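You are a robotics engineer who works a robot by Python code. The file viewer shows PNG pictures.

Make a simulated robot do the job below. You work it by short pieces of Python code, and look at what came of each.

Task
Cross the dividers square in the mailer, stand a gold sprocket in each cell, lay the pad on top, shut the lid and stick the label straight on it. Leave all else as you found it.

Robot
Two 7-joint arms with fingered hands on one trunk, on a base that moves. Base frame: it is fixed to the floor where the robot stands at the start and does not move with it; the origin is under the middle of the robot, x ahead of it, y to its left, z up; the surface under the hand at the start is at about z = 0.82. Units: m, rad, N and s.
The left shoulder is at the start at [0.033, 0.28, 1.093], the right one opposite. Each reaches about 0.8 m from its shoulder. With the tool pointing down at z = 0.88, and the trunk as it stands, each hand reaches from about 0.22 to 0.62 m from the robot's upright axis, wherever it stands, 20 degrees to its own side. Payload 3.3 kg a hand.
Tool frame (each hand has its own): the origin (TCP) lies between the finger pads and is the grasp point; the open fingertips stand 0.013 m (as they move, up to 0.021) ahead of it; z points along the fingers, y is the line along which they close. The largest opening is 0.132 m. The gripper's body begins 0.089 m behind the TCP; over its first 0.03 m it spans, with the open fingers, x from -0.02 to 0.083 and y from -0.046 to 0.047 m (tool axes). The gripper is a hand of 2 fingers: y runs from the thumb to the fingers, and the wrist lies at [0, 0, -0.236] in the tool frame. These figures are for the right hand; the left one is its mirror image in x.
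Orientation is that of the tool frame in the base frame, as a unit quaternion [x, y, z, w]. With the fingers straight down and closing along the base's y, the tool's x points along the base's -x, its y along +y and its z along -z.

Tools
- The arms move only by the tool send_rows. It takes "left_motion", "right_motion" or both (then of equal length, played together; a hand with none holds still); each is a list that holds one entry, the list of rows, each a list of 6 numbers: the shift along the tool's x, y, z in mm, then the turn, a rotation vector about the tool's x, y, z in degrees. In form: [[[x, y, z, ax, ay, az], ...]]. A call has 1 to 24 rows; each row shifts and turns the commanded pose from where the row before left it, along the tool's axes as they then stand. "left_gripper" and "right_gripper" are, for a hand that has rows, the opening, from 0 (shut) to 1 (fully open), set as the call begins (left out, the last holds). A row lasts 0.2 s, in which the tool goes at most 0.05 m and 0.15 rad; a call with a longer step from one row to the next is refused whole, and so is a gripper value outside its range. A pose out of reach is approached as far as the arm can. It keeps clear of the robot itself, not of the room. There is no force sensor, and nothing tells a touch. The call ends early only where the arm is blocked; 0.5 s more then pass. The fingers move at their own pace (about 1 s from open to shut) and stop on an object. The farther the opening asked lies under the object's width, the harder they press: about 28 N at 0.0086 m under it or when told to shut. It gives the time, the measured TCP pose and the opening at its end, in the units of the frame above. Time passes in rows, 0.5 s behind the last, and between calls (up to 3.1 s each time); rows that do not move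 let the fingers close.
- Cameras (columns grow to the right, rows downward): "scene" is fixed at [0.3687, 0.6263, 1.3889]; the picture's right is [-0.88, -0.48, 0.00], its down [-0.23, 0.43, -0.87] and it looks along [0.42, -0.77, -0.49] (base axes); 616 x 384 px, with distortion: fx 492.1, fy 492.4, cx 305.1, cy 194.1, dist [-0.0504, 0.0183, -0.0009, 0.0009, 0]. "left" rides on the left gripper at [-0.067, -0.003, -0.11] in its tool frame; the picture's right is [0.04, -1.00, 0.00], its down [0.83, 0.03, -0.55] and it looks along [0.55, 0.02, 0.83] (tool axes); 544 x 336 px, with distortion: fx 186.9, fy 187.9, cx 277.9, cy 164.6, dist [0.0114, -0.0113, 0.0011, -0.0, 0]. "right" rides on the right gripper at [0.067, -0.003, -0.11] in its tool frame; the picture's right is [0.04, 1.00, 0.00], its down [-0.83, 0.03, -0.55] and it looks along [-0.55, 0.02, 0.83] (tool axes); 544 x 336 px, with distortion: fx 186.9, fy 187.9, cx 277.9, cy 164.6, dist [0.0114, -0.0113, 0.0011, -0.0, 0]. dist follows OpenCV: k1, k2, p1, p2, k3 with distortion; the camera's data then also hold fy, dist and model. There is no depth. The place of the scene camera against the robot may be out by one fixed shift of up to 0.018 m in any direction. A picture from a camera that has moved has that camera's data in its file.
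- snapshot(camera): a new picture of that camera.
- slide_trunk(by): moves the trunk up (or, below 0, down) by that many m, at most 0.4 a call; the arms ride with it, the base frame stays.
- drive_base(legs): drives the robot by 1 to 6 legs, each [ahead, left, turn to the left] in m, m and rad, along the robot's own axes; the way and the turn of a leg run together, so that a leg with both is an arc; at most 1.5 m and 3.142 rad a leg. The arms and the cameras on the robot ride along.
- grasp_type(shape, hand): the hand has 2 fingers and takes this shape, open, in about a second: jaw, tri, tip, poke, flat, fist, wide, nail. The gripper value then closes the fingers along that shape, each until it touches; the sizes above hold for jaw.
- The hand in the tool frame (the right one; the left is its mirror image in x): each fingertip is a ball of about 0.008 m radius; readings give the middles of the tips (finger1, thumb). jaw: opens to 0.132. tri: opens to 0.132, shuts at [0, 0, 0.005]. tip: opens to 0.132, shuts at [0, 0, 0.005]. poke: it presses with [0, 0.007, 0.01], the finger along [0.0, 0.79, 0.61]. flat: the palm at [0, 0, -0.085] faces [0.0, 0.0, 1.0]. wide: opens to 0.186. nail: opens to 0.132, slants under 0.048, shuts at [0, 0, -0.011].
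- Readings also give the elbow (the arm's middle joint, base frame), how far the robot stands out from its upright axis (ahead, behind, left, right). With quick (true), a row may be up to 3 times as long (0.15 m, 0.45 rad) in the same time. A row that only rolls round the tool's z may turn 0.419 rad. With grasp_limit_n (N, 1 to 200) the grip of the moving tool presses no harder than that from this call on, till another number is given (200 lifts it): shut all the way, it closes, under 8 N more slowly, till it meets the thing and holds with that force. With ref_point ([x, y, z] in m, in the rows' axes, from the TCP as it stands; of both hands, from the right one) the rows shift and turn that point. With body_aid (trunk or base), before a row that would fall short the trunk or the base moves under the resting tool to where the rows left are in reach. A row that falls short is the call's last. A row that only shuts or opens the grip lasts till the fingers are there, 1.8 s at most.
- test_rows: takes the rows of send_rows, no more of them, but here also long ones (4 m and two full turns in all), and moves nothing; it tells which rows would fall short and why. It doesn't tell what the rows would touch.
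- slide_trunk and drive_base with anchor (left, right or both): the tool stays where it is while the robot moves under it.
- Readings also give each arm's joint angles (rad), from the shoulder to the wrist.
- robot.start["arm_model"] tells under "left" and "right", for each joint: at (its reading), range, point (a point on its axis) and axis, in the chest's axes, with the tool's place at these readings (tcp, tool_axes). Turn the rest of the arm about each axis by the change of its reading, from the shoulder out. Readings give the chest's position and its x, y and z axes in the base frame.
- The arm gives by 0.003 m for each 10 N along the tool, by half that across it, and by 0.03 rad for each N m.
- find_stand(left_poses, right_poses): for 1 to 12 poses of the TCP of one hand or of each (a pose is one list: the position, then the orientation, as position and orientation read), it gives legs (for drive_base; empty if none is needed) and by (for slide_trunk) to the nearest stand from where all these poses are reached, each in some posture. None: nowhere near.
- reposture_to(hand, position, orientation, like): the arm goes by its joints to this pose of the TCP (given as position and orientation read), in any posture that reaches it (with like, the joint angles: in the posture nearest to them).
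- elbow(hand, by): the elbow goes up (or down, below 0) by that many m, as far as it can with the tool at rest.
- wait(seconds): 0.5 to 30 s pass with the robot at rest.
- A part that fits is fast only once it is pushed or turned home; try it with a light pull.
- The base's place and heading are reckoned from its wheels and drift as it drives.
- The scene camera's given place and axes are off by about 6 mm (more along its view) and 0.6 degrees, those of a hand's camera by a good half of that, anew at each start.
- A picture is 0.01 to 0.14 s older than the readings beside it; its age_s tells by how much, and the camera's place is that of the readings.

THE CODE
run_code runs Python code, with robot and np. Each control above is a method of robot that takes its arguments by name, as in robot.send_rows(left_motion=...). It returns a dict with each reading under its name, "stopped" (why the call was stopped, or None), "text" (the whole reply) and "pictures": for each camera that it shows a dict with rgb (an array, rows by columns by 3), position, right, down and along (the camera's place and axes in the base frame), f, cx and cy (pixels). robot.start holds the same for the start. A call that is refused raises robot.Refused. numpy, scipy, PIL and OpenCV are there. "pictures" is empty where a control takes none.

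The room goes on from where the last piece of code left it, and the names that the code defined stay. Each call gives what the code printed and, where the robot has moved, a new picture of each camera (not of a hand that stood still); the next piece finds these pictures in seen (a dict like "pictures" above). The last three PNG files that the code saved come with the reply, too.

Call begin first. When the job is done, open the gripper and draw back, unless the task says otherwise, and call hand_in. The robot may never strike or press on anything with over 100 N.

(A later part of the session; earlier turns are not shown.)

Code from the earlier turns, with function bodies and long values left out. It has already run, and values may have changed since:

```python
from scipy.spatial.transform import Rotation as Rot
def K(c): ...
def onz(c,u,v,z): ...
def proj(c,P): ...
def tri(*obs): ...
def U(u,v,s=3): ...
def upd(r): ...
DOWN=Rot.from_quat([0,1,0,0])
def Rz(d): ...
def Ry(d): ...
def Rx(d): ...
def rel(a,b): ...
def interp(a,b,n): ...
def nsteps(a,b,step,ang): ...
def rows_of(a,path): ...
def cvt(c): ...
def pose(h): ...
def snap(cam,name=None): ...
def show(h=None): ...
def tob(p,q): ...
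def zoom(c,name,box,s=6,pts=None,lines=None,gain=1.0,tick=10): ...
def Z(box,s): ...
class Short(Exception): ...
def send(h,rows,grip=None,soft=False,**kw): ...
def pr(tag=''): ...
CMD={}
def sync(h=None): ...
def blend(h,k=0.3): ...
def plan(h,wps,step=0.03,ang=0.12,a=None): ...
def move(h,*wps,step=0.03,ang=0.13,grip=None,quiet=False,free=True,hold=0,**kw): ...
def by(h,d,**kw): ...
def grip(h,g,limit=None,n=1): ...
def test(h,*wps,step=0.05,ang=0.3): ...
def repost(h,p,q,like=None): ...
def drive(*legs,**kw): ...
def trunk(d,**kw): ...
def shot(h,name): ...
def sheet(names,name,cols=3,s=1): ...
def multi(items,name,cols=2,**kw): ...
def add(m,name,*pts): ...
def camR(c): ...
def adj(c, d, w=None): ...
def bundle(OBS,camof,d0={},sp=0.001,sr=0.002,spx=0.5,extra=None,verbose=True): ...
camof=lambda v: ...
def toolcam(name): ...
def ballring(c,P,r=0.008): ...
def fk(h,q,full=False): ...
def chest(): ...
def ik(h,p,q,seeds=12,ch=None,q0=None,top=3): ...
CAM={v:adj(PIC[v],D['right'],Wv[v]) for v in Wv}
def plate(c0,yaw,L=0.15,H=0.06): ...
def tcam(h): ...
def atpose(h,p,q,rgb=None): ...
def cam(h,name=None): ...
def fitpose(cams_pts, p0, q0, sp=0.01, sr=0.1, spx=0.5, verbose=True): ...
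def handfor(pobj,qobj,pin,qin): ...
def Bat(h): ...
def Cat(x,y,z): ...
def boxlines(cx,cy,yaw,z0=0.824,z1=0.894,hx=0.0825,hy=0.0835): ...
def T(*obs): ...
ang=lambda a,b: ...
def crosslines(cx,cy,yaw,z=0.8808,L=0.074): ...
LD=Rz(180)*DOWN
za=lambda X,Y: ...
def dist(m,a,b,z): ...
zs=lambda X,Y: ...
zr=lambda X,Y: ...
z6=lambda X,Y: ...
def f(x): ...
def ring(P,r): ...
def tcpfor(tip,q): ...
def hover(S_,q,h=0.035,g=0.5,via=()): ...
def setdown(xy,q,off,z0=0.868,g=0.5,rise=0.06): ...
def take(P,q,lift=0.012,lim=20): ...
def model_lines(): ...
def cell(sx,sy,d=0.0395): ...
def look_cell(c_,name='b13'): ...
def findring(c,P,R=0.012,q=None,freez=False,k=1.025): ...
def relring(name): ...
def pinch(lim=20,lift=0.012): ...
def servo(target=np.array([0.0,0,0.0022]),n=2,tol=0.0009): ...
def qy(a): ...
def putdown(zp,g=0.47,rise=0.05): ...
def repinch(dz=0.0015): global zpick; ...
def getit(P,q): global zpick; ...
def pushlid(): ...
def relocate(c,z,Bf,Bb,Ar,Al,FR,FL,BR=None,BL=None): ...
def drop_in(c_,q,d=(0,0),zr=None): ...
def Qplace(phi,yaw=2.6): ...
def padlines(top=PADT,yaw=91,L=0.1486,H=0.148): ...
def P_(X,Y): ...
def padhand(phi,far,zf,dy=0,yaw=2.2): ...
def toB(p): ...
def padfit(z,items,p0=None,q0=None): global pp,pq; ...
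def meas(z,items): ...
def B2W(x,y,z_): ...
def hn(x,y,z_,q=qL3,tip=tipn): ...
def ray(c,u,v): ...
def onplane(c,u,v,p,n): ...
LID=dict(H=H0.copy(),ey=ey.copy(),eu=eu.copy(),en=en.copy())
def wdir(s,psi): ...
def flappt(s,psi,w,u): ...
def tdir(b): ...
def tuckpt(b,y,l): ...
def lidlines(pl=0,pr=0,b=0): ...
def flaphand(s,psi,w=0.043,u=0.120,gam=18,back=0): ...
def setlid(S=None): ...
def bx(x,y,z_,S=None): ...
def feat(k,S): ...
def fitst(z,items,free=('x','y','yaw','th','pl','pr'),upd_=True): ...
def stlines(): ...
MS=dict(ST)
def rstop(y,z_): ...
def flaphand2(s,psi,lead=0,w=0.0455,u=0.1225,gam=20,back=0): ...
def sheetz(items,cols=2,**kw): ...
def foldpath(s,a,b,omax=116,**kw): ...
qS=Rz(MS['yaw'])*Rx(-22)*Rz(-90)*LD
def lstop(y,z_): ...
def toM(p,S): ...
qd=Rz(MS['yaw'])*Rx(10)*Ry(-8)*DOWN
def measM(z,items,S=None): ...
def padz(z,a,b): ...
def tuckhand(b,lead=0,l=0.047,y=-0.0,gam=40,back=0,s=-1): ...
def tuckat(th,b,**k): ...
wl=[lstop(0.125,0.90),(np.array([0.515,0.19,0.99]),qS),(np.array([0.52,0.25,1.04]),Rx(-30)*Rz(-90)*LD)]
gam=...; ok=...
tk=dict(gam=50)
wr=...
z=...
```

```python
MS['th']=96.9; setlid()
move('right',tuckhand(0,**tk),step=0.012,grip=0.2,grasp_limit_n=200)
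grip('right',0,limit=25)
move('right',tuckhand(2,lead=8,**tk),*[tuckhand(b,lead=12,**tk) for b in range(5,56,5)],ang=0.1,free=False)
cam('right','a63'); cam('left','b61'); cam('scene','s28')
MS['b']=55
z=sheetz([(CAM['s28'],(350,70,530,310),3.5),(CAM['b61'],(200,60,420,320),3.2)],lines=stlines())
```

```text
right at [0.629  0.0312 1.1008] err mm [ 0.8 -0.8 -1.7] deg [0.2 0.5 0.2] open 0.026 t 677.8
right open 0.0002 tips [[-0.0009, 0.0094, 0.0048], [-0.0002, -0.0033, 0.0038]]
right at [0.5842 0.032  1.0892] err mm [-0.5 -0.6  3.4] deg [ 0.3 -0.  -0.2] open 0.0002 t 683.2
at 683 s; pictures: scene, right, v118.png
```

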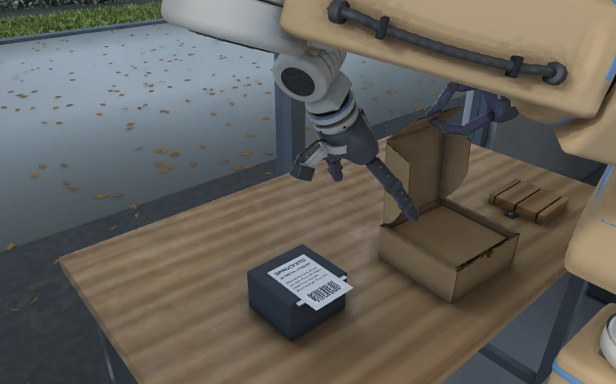

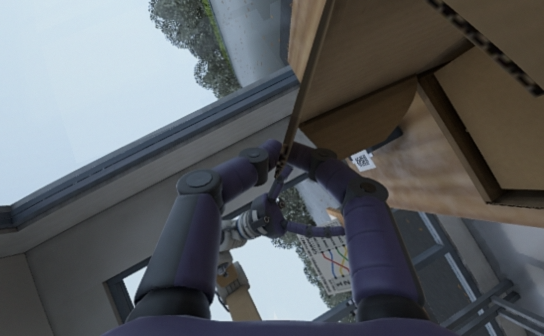

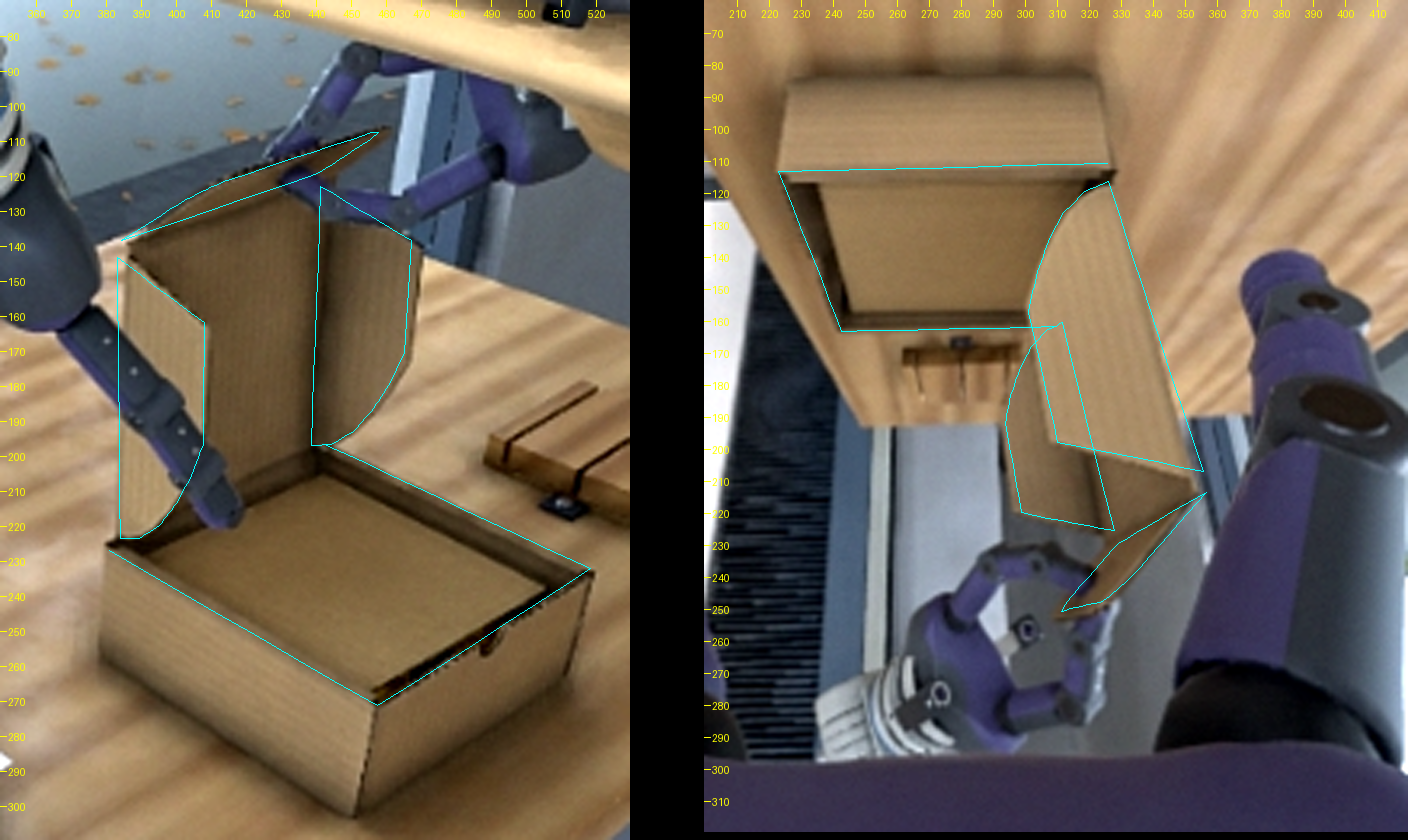

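```python
move('right',*[tuckhand(b,lead=12-(b-55)*0.25,**tk) for b in range(60,101,5)],ang=0.1,free=False,hold=2)
cam('left','b62'); MS['b']=100; L1=stlines()
move('right',*[tuckhand(b,**tk) for b in (95,88,81,74,68)],ang=0.13,free=False)
move('right',*[tuckat(t,67,**tk) for t in range(94,69,-3)],ang=0.1,free=False)
MS['th']=70; MS['b']=67; setlid()
cam('right','a64'); cam('left','b63'); cam('scene','s29')
zoom(CAM['b62'],'w1.png',(200,60,420,320),3,lines=L1)
z=sheetz([('s29',(350,100,530,310),4),('b63',(200,60,420,280),3.8)])
```

```text
right at [0.5731 0.032  1.0517] err mm [ 0.7 -0.8  1.4] deg [-0.   0.3 -0. ] open 0.0002 t 685.5
right at [0.5805 0.0316 1.0781] err mm [ 2.  -1.1  1. ] deg [ 0.  -0.  -0.3] open 0.0002 t 687.0
right at [0.4956 0.0335 1.048 ] err mm [-0.6 -0.5  1.1] deg [-0.2  0.2 -0.2] open 0.0002 t 689.2
at 689 s; pictures: scene, right, w1.png, v119.png
```

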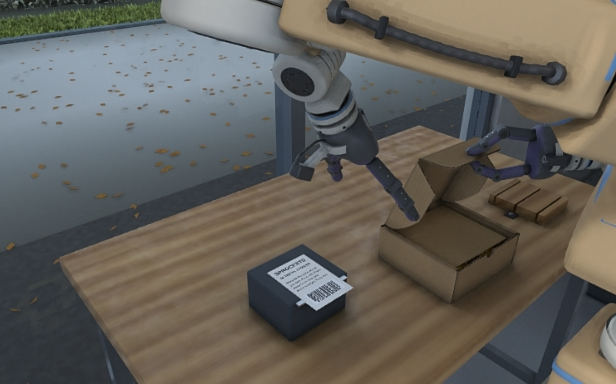

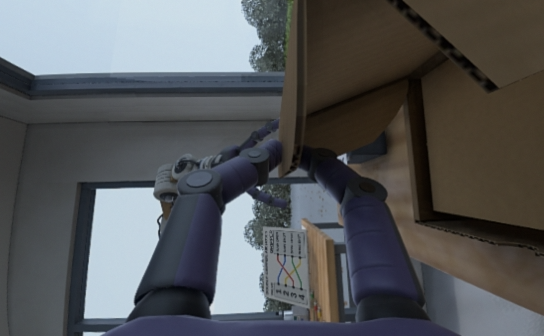

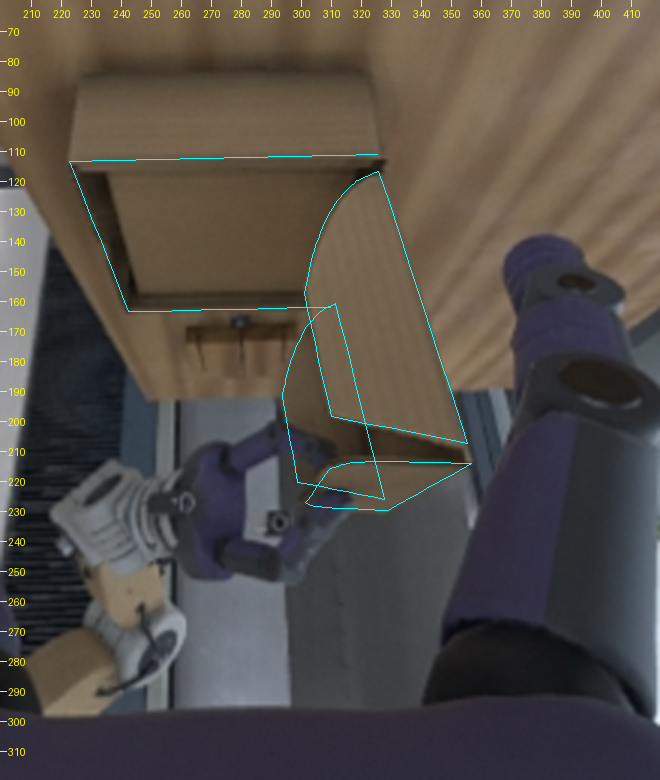

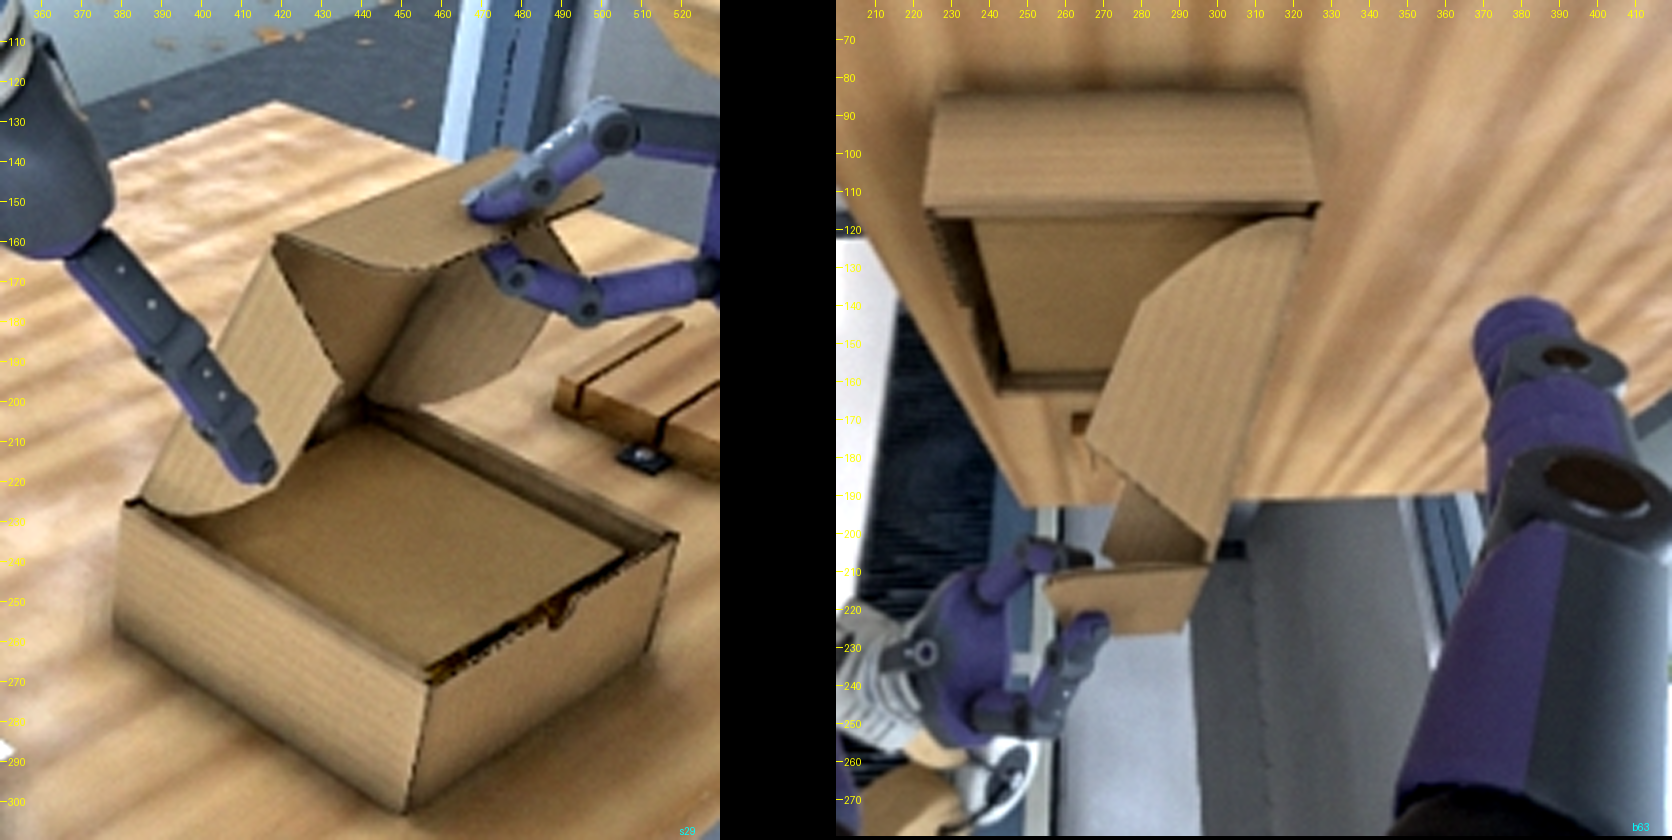

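```python
def tk_low(t,b=67,emin=-3): 
    e=t-b; return tuckat(t,b,lead=-max(0,emin-e),**tk)
wr=[tk_low(t) for t in np.linspace(68,48,11)]
if test('right',*wr[::2]):
    move('right',*wr[:5],ang=0.1,free=False,grip=0,grasp_limit_n=15)
    cam('left','b64'); cam('scene','s30')
    move('right',*wr[5:],ang=0.1,free=False)
    MS['th']=48; setlid()
    cam('right','a65'); cam('left','b65'); cam('scene','s31')
    z=sheetz([('s30',(360,130,530,310),4.5),('s31',(360,130,530,310),4.5),('b65',(200,60,380,240),4.5),('a65',(250,0,544,300),2.7)])
```

```text
every row is in reach
right at [0.4685 0.0334 1.0282] err mm [-2.1 -1.1  1.9] deg [ 0.2  0.1 -0. ] open 0.0002 t 690.6
right at [0.445  0.0355 0.9975] err mm [0.1 0.6 1.1] deg [ 0.2  0.  -0.2] open 0.0002 t 692.1
at 692 s; pictures: scene, right, v120.png
```

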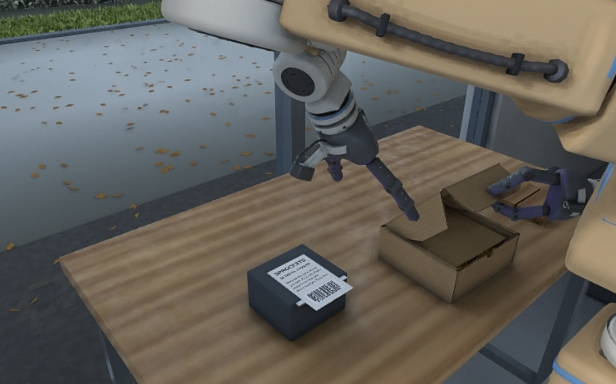

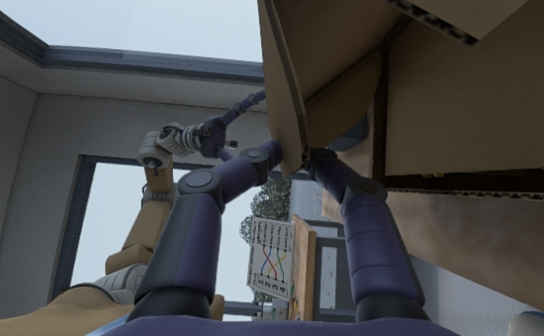

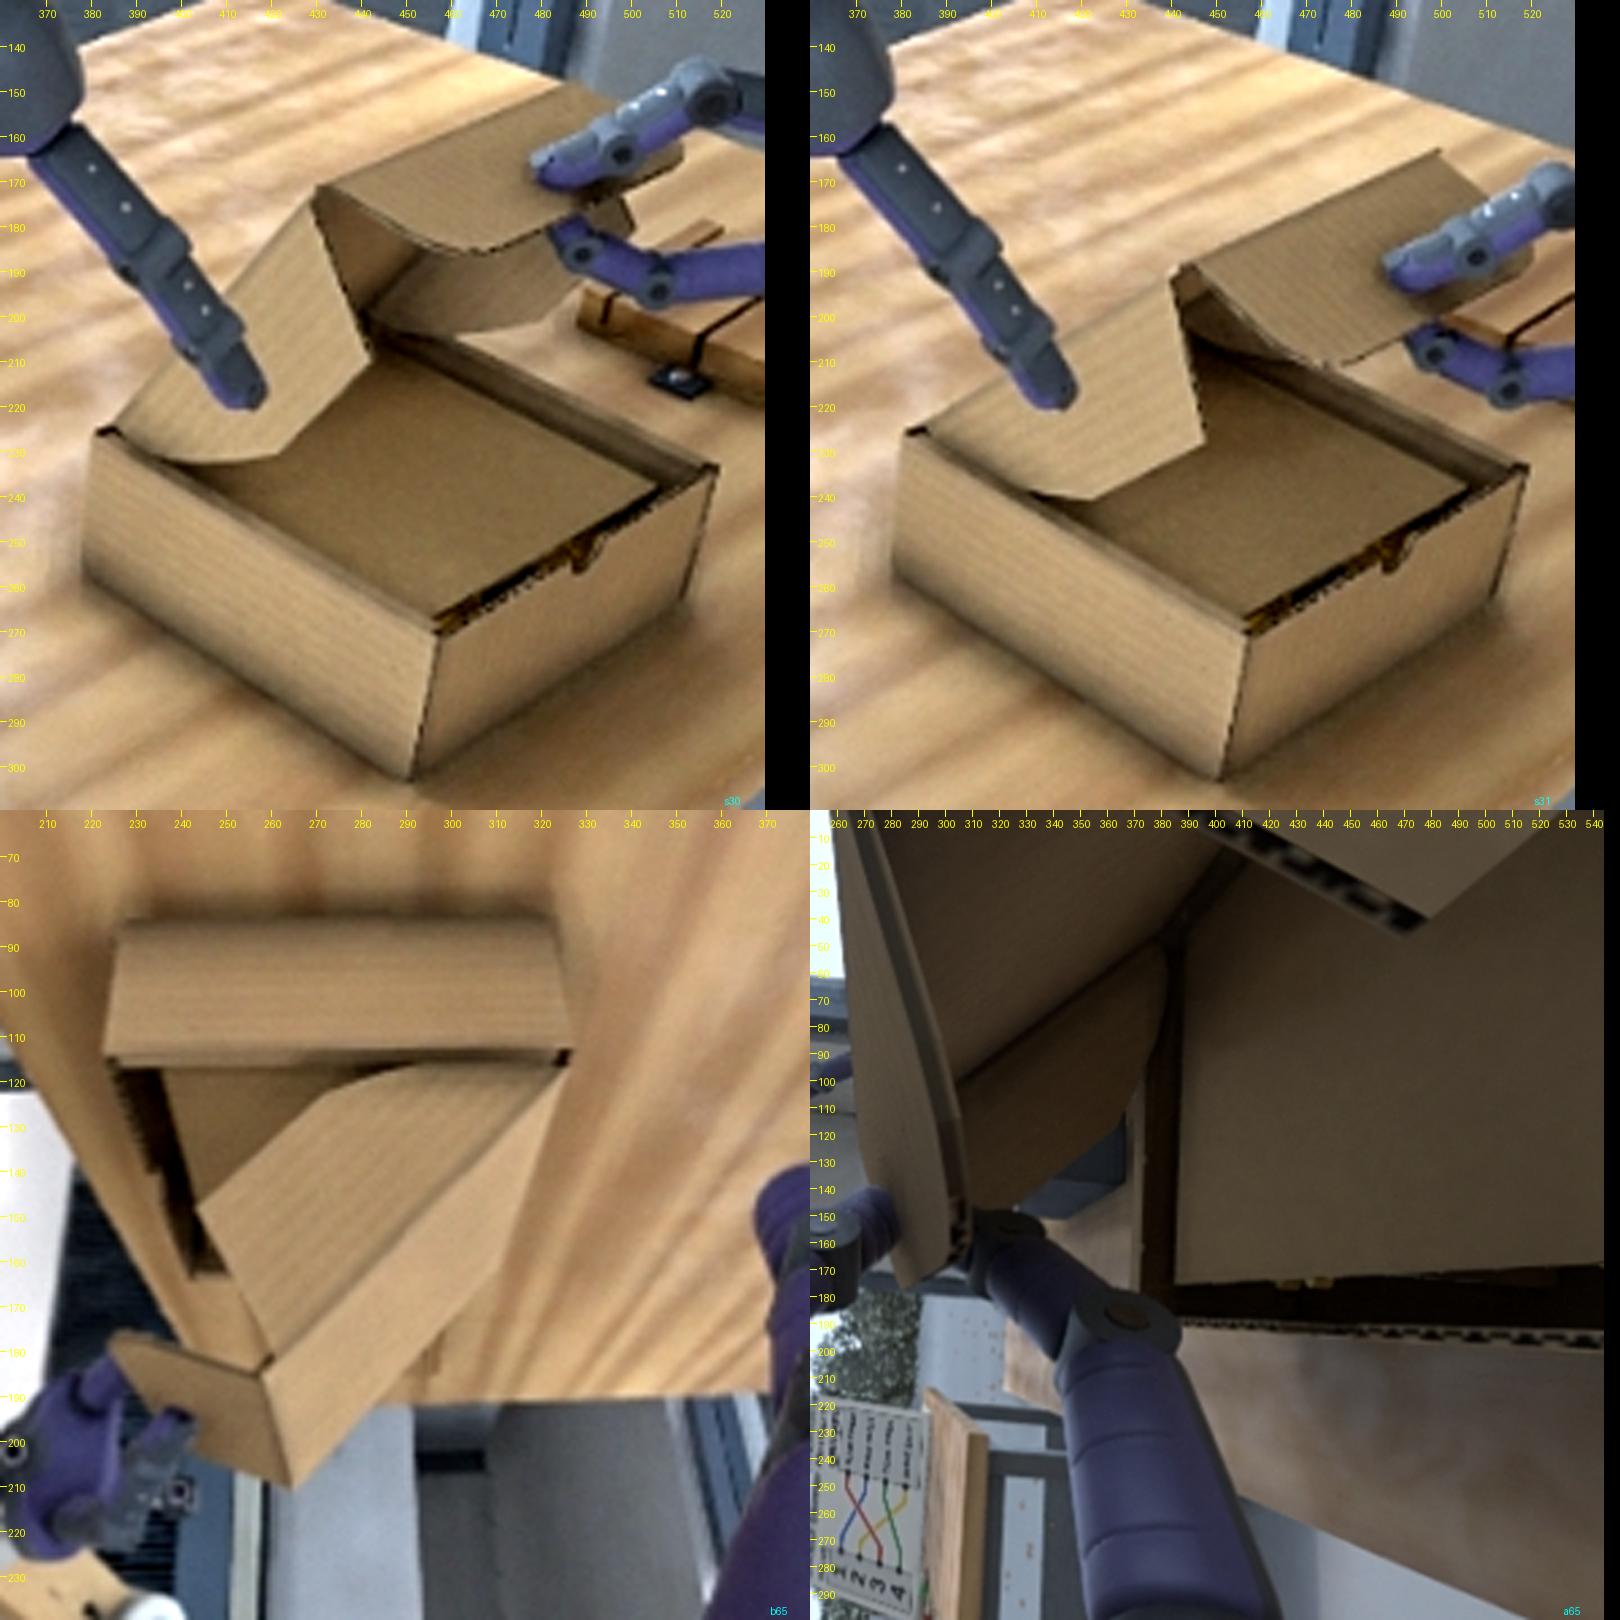

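```python
fitst(z,[('FL',(1247,636)),('FR',(1531,466)),('BL',(903,433)),('FLb',(1222,782)),('Lout',(1206,441)),('Lsh',(1092,499)),('Lcorner',(1181,266)),('Rcorner',(1439,150))],free=('x','y','yaw','th','pl'),upd_=False)
fitst(z,[('FL',(104,1055)),('BL',(572,1049)),('Lout',(197,1209)),('Lcorner',(262,1372)),('Rcorner',(293,1490))],free=('x','y','yaw','th','pl'),upd_=False)
qP=Rz(MS['yaw'])*Rx(-14)*Ry(-5)*LD
BALL=min([np.array([0,s*0.008,0.005]) for s in (1,-1)],key=lambda b:qP.apply(b)[2])
def press(th,gap=0.0,u0=0.140,y=0.012):
    S=dict(MS); S['th']=th; setlid(S)
    p=LID['H']+(u0-0.008*np.radians(48-th))*LID['eu']+y*LID['ey']+(0.0015+0.008+0.0012+gap)*LID['en']; setlid()
    return p-qP.apply(BALL),qP
wl=[(np.array([0.53,0.17,1.09]),Rx(-20)*Rz(-45)*LD),press(48,0.05),press(48,0.012)]
print(test('left',*wl,press(30),press(15),press(0,-0.003)))
```

```text
res FL(0.3,-0.0) FR(-0.8,-0.7) BL(1.1,0.5) FLb(-0.6,0.8) Lout(-0.8,0.2) Lsh(0.6,-0.8) Lcorner(-0.1,0.5) Rcorner(0.5,-0.3)
{'x': 0.5169, 'y': 0.0358, 'yaw': -1.7, 'th': 46.9, 'pl': 86.5, 'pr': 88.2, 'b': 67.0, 'dz': 0.0}
res FL(0.4,-0.2) BL(-1.3,-0.4) Lout(0.9,-0.2) Lcorner(-0.1,0.2) Rcorner(-0.0,-0.3)
{'x': 0.5163, 'y': 0.0347, 'yaw': -1.5, 'th': 46.9, 'pl': 88.3, 'pr': 88.2, 'b': 67.0, 'dz': 0.0}
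every row is in reach
True
at 692 s; pictures: scene
```

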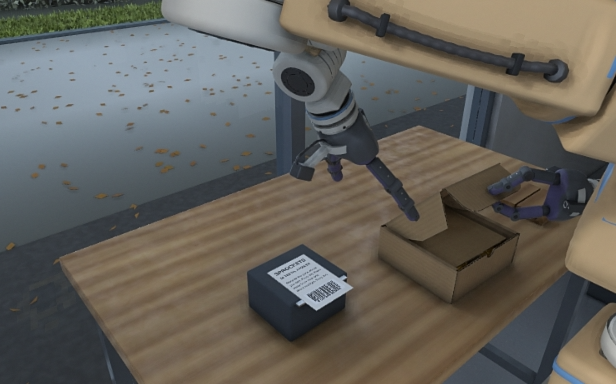

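```python
MS.update(x=0.5166,y=0.0355,yaw=-1.5,th=47); setlid()
wl=[(np.array([0.53,0.17,1.09]),Rx(-20)*Rz(-45)*LD),press(47,0.05),press(47,0.012)]
move('left',*wl,grip=0,grasp_limit_n=200)
move('left',press(47,0.001),step=0.004)
grip('right',0.25,limit=200)
P,Q=CMD['right']
wr=[(P-Q.apply([0,0,0.012])+[-0.018,0,0],Q),(P-Q.apply([0,0,0.025])+[-0.025,-0.02,0],Q)]
if test('right',*wr): move('right',*wr,step=0.012)
cam('right','a66'); cam('left','b66'); cam('scene','s32')
z=sheetz([('s32',(360,130,530,310),4.5),('b66',(100,0,460,300),2.5)])
```

```text
left at [0.5231 0.0403 1.0154] err mm [ 1.2 -0.5  0.1] deg [ 0.1 -0.4 -0. ] open 0.0393 t 695.7
left at [0.5141 0.041  1.0081] err mm [ 0.2 -0.   0.3] deg [-0.2 -0.1  0. ] open 0.0 t 697.0
right open 0.0333 tips [[0.0002, 0.0239, 0.0046], [0.0003, -0.0254, 0.0048]]
every row is in reach
right at [ 0.4024 -0.0046  0.995 ] err mm [-1.1 -0.6 -0.6] deg [ 0.2  0.3 -0.1] open 0.0333 t 700.5
at 701 s; pictures: scene, right, left, v121.png
```

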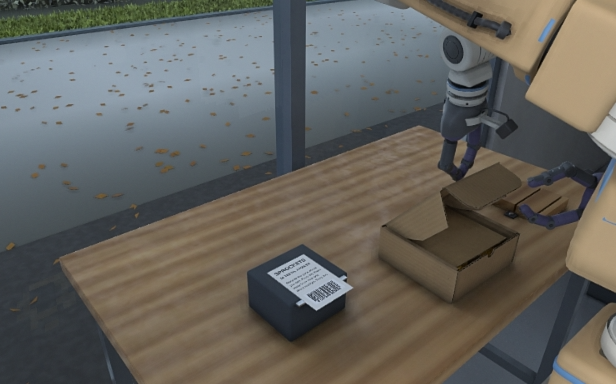

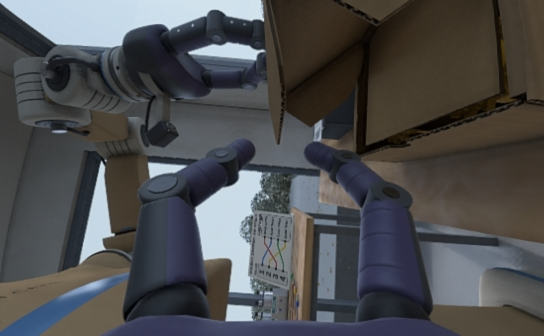

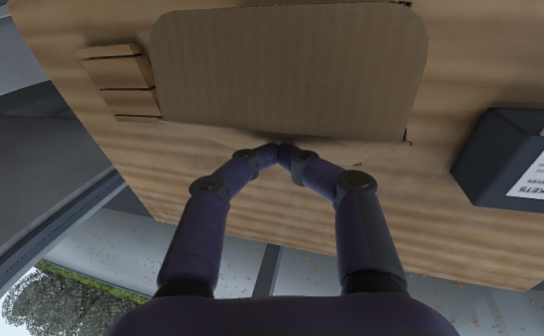

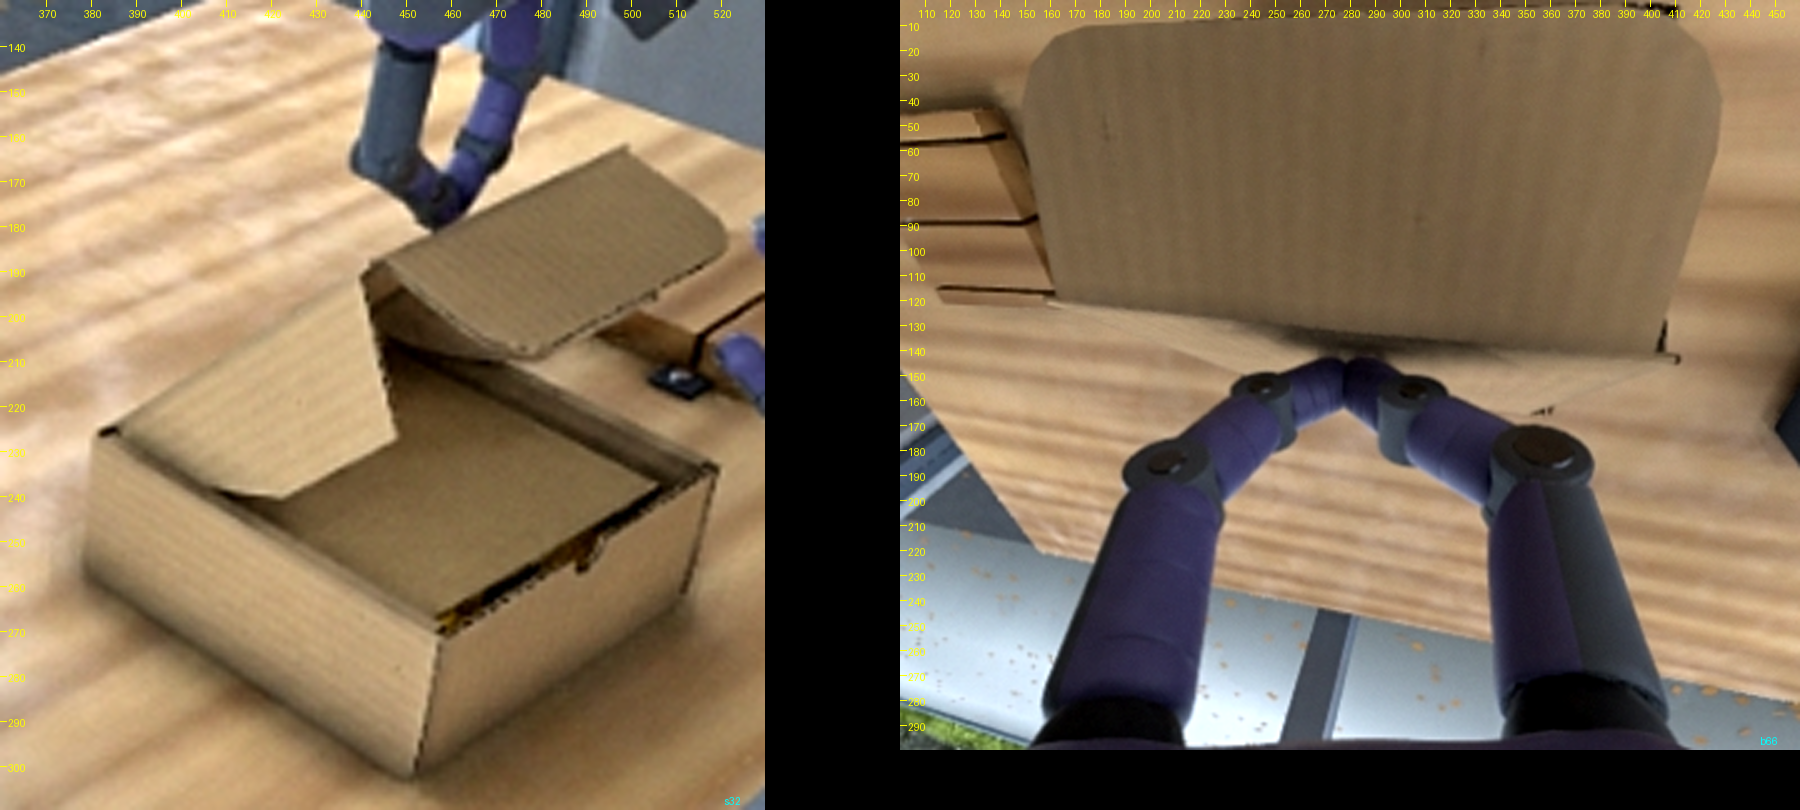

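```python
qT=Qplace(30,yaw=MS['yaw'])
def push(th,b,gap=0.0,l=0.039,y=-0.012):
    S=dict(MS); S['th']=th; setlid(S); a=np.radians(b)
    n=LID['eu']*np.sin(a)+LID['en']*np.cos(a)
    off=abs(qT.apply([0,0.008,0])@n)
    p=tuckpt(b,y,l)+n*(0.0095+0.0008+off+gap); setlid()
    return p-qT.apply([0,0,0.0045]),qT
wr=[(np.array([0.385,-0.01,0.985]),qT),push(24,62,0.022)]
print(wr[-1][0],push(24,100)[0])
if test('right',*wr,push(24,62),push(24,80),push(24,102),push(18,104)):
    move('right',wr[0],grip=0)
    move('left',*[press(t) for t in np.arange(45,34,-2.)],free=False)
    cam('scene','s33')
    move('left',*[press(t) for t in np.arange(33,23.9,-1.5)],free=False)
    move('right',wr[1])
    MS.update(th=24,b=62)
    cam('right','a67'); cam('left','b67'); cam('scene','s34')
    z=sheetz([('s34',(360,150,550,310),4.5),('b67',(100,0,460,300),2.5),('a67',(150,0,450,260),3)])
```

```text
[0.3961 0.0235 0.9619] [0.4269 0.0227 0.9233]
every row is in reach
right at [ 0.3878 -0.0113  0.9839] err mm [ 2.8 -1.3 -1.1] deg [-0.1 -0.1  0. ] open 0.0 t 703.0
left at [0.4929 0.0418 0.9849] err mm [-0.6  0.3 -0.4] deg [-0.1  0.   0. ] open 0.0 t 705.3
left at [0.4803 0.0418 0.9618] err mm [ 0.4 -0.1 -0.5] deg [-0.1  0.   0. ] open 0.0 t 707.0
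right at [0.3966 0.0248 0.9609] err mm [ 0.6  1.3 -1. ] deg [ 0.  -0.3  0. ] open 0.0 t 707.9
at 708 s; pictures: scene, right, left, v122.png
```

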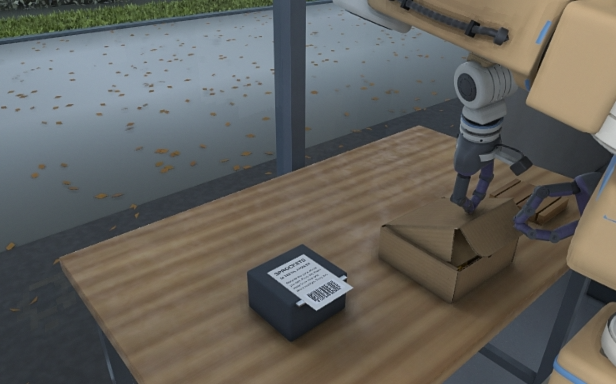

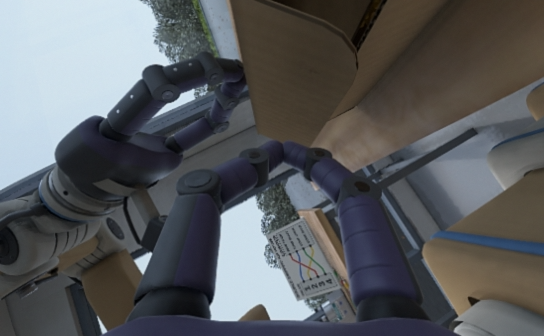

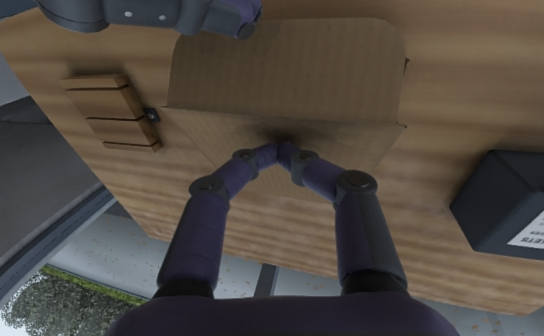

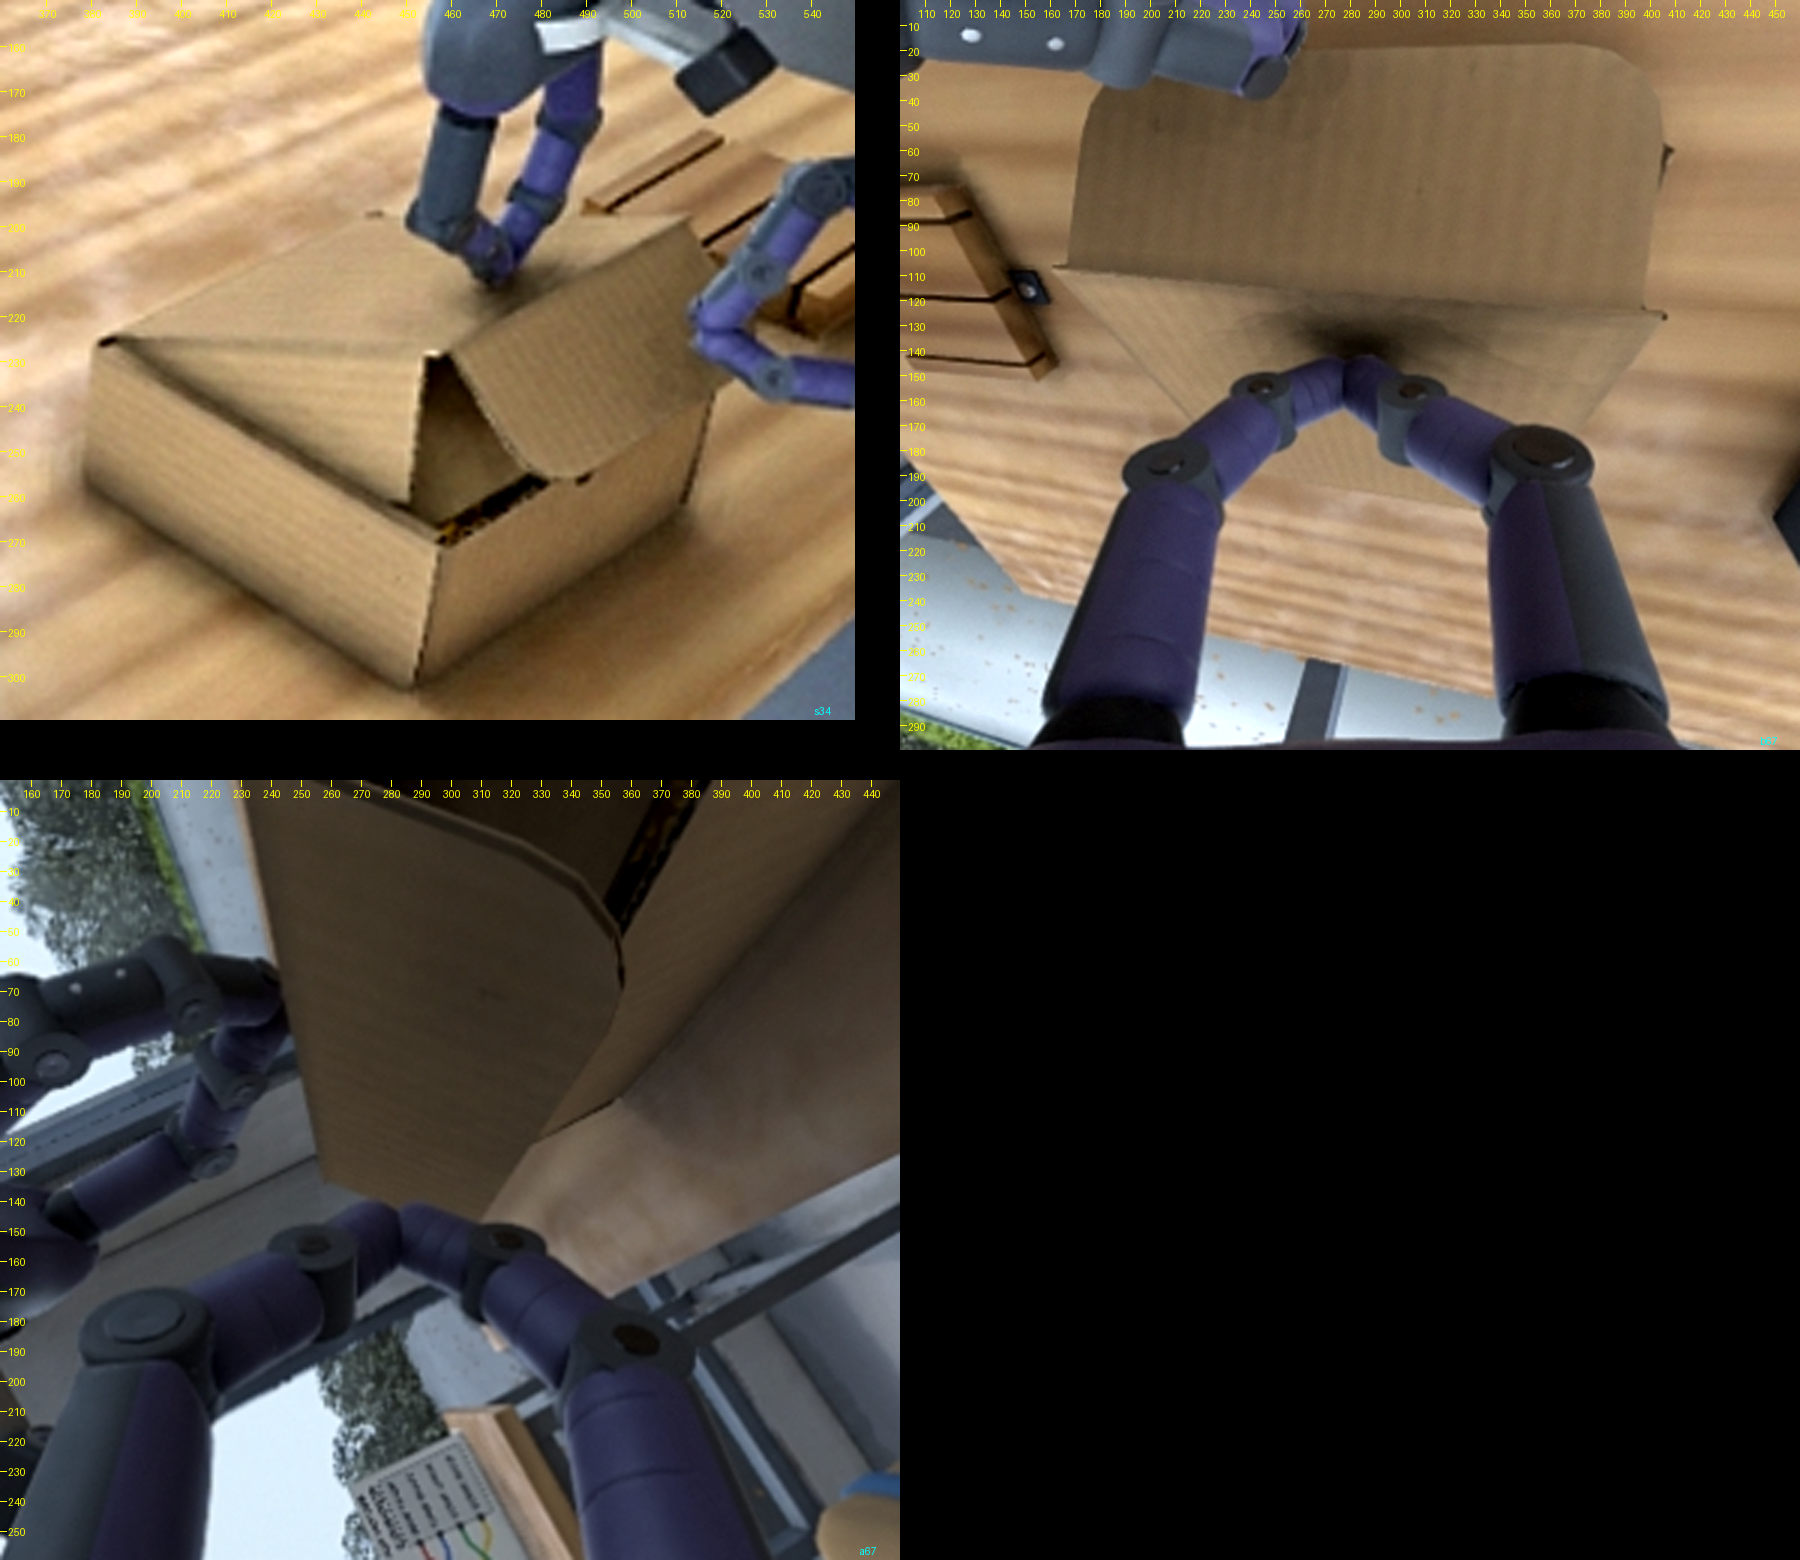

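```python
fitst(z,[('FL',(442,548)),('BL',(95,343)),('FLb',(413,690)),('Lout',(411,503)),('Lcorner',(443,352)),('Rcorner',(688,217))],free=('x','y','yaw','th'),upd_=False)
fitst(z,[('FL',(1674,149)),('Lcorner',(1667,315)),('Rcorner',(1054,266)),('Ltip',(1575,43))],free=('x','y','yaw','th','b'),upd_=False)
move('left',press(27),step=0.004,free=False)
move('right',push(27,62,0.012),push(27,62),*[push(27,b) for b in range(66,101,4)],free=False,step=0.006)
MS.update(th=27,b=98)
cam('right','a68'); cam('left','b68'); cam('scene','s35')
z=sheetz([(CAM['s35'],(360,150,550,310),4.5),(CAM['b68'],(100,0,460,300),2.5),(CAM['a68'],(150,0,450,260),3)],lines=stlines()[2:])
```

```text
res FL(0.5,-0.9) BL(0.7,0.6) FLb(0.4,0.8) Lout(-1.4,-0.7) Lcorner(-0.2,0.8) Rcorner(0.1,-0.4)
{'x': 0.5179, 'y': 0.0347, 'yaw': -0.7, 'th': 23.3, 'pl': 88.0, 'pr': 88.2, 'b': 62.0, 'dz': 0.0}
res FL(-1.9,-0.6) Lcorner(-0.6,-1.3) Rcorner(-0.3,0.7) Ltip(2.4,0.9)
{'x': 0.5164, 'y': 0.0347, 'yaw': -0.9, 'th': 23.8, 'pl': 88.0, 'pr': 88.2, 'b': 61.1, 'dz': 0.0}
left at [0.4833 0.0429 0.97  ] err mm [0.2 1.1 1.2] deg [-0.2  0.2 -0. ] open 0.0 t 708.6
right at [0.427  0.0234 0.9345] err mm [-1.4  0.8  1.7] deg [ 0.2 -0.2  0.2] open 0.0 t 711.5
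at 712 s; pictures: scene, right, left, v123.png
```

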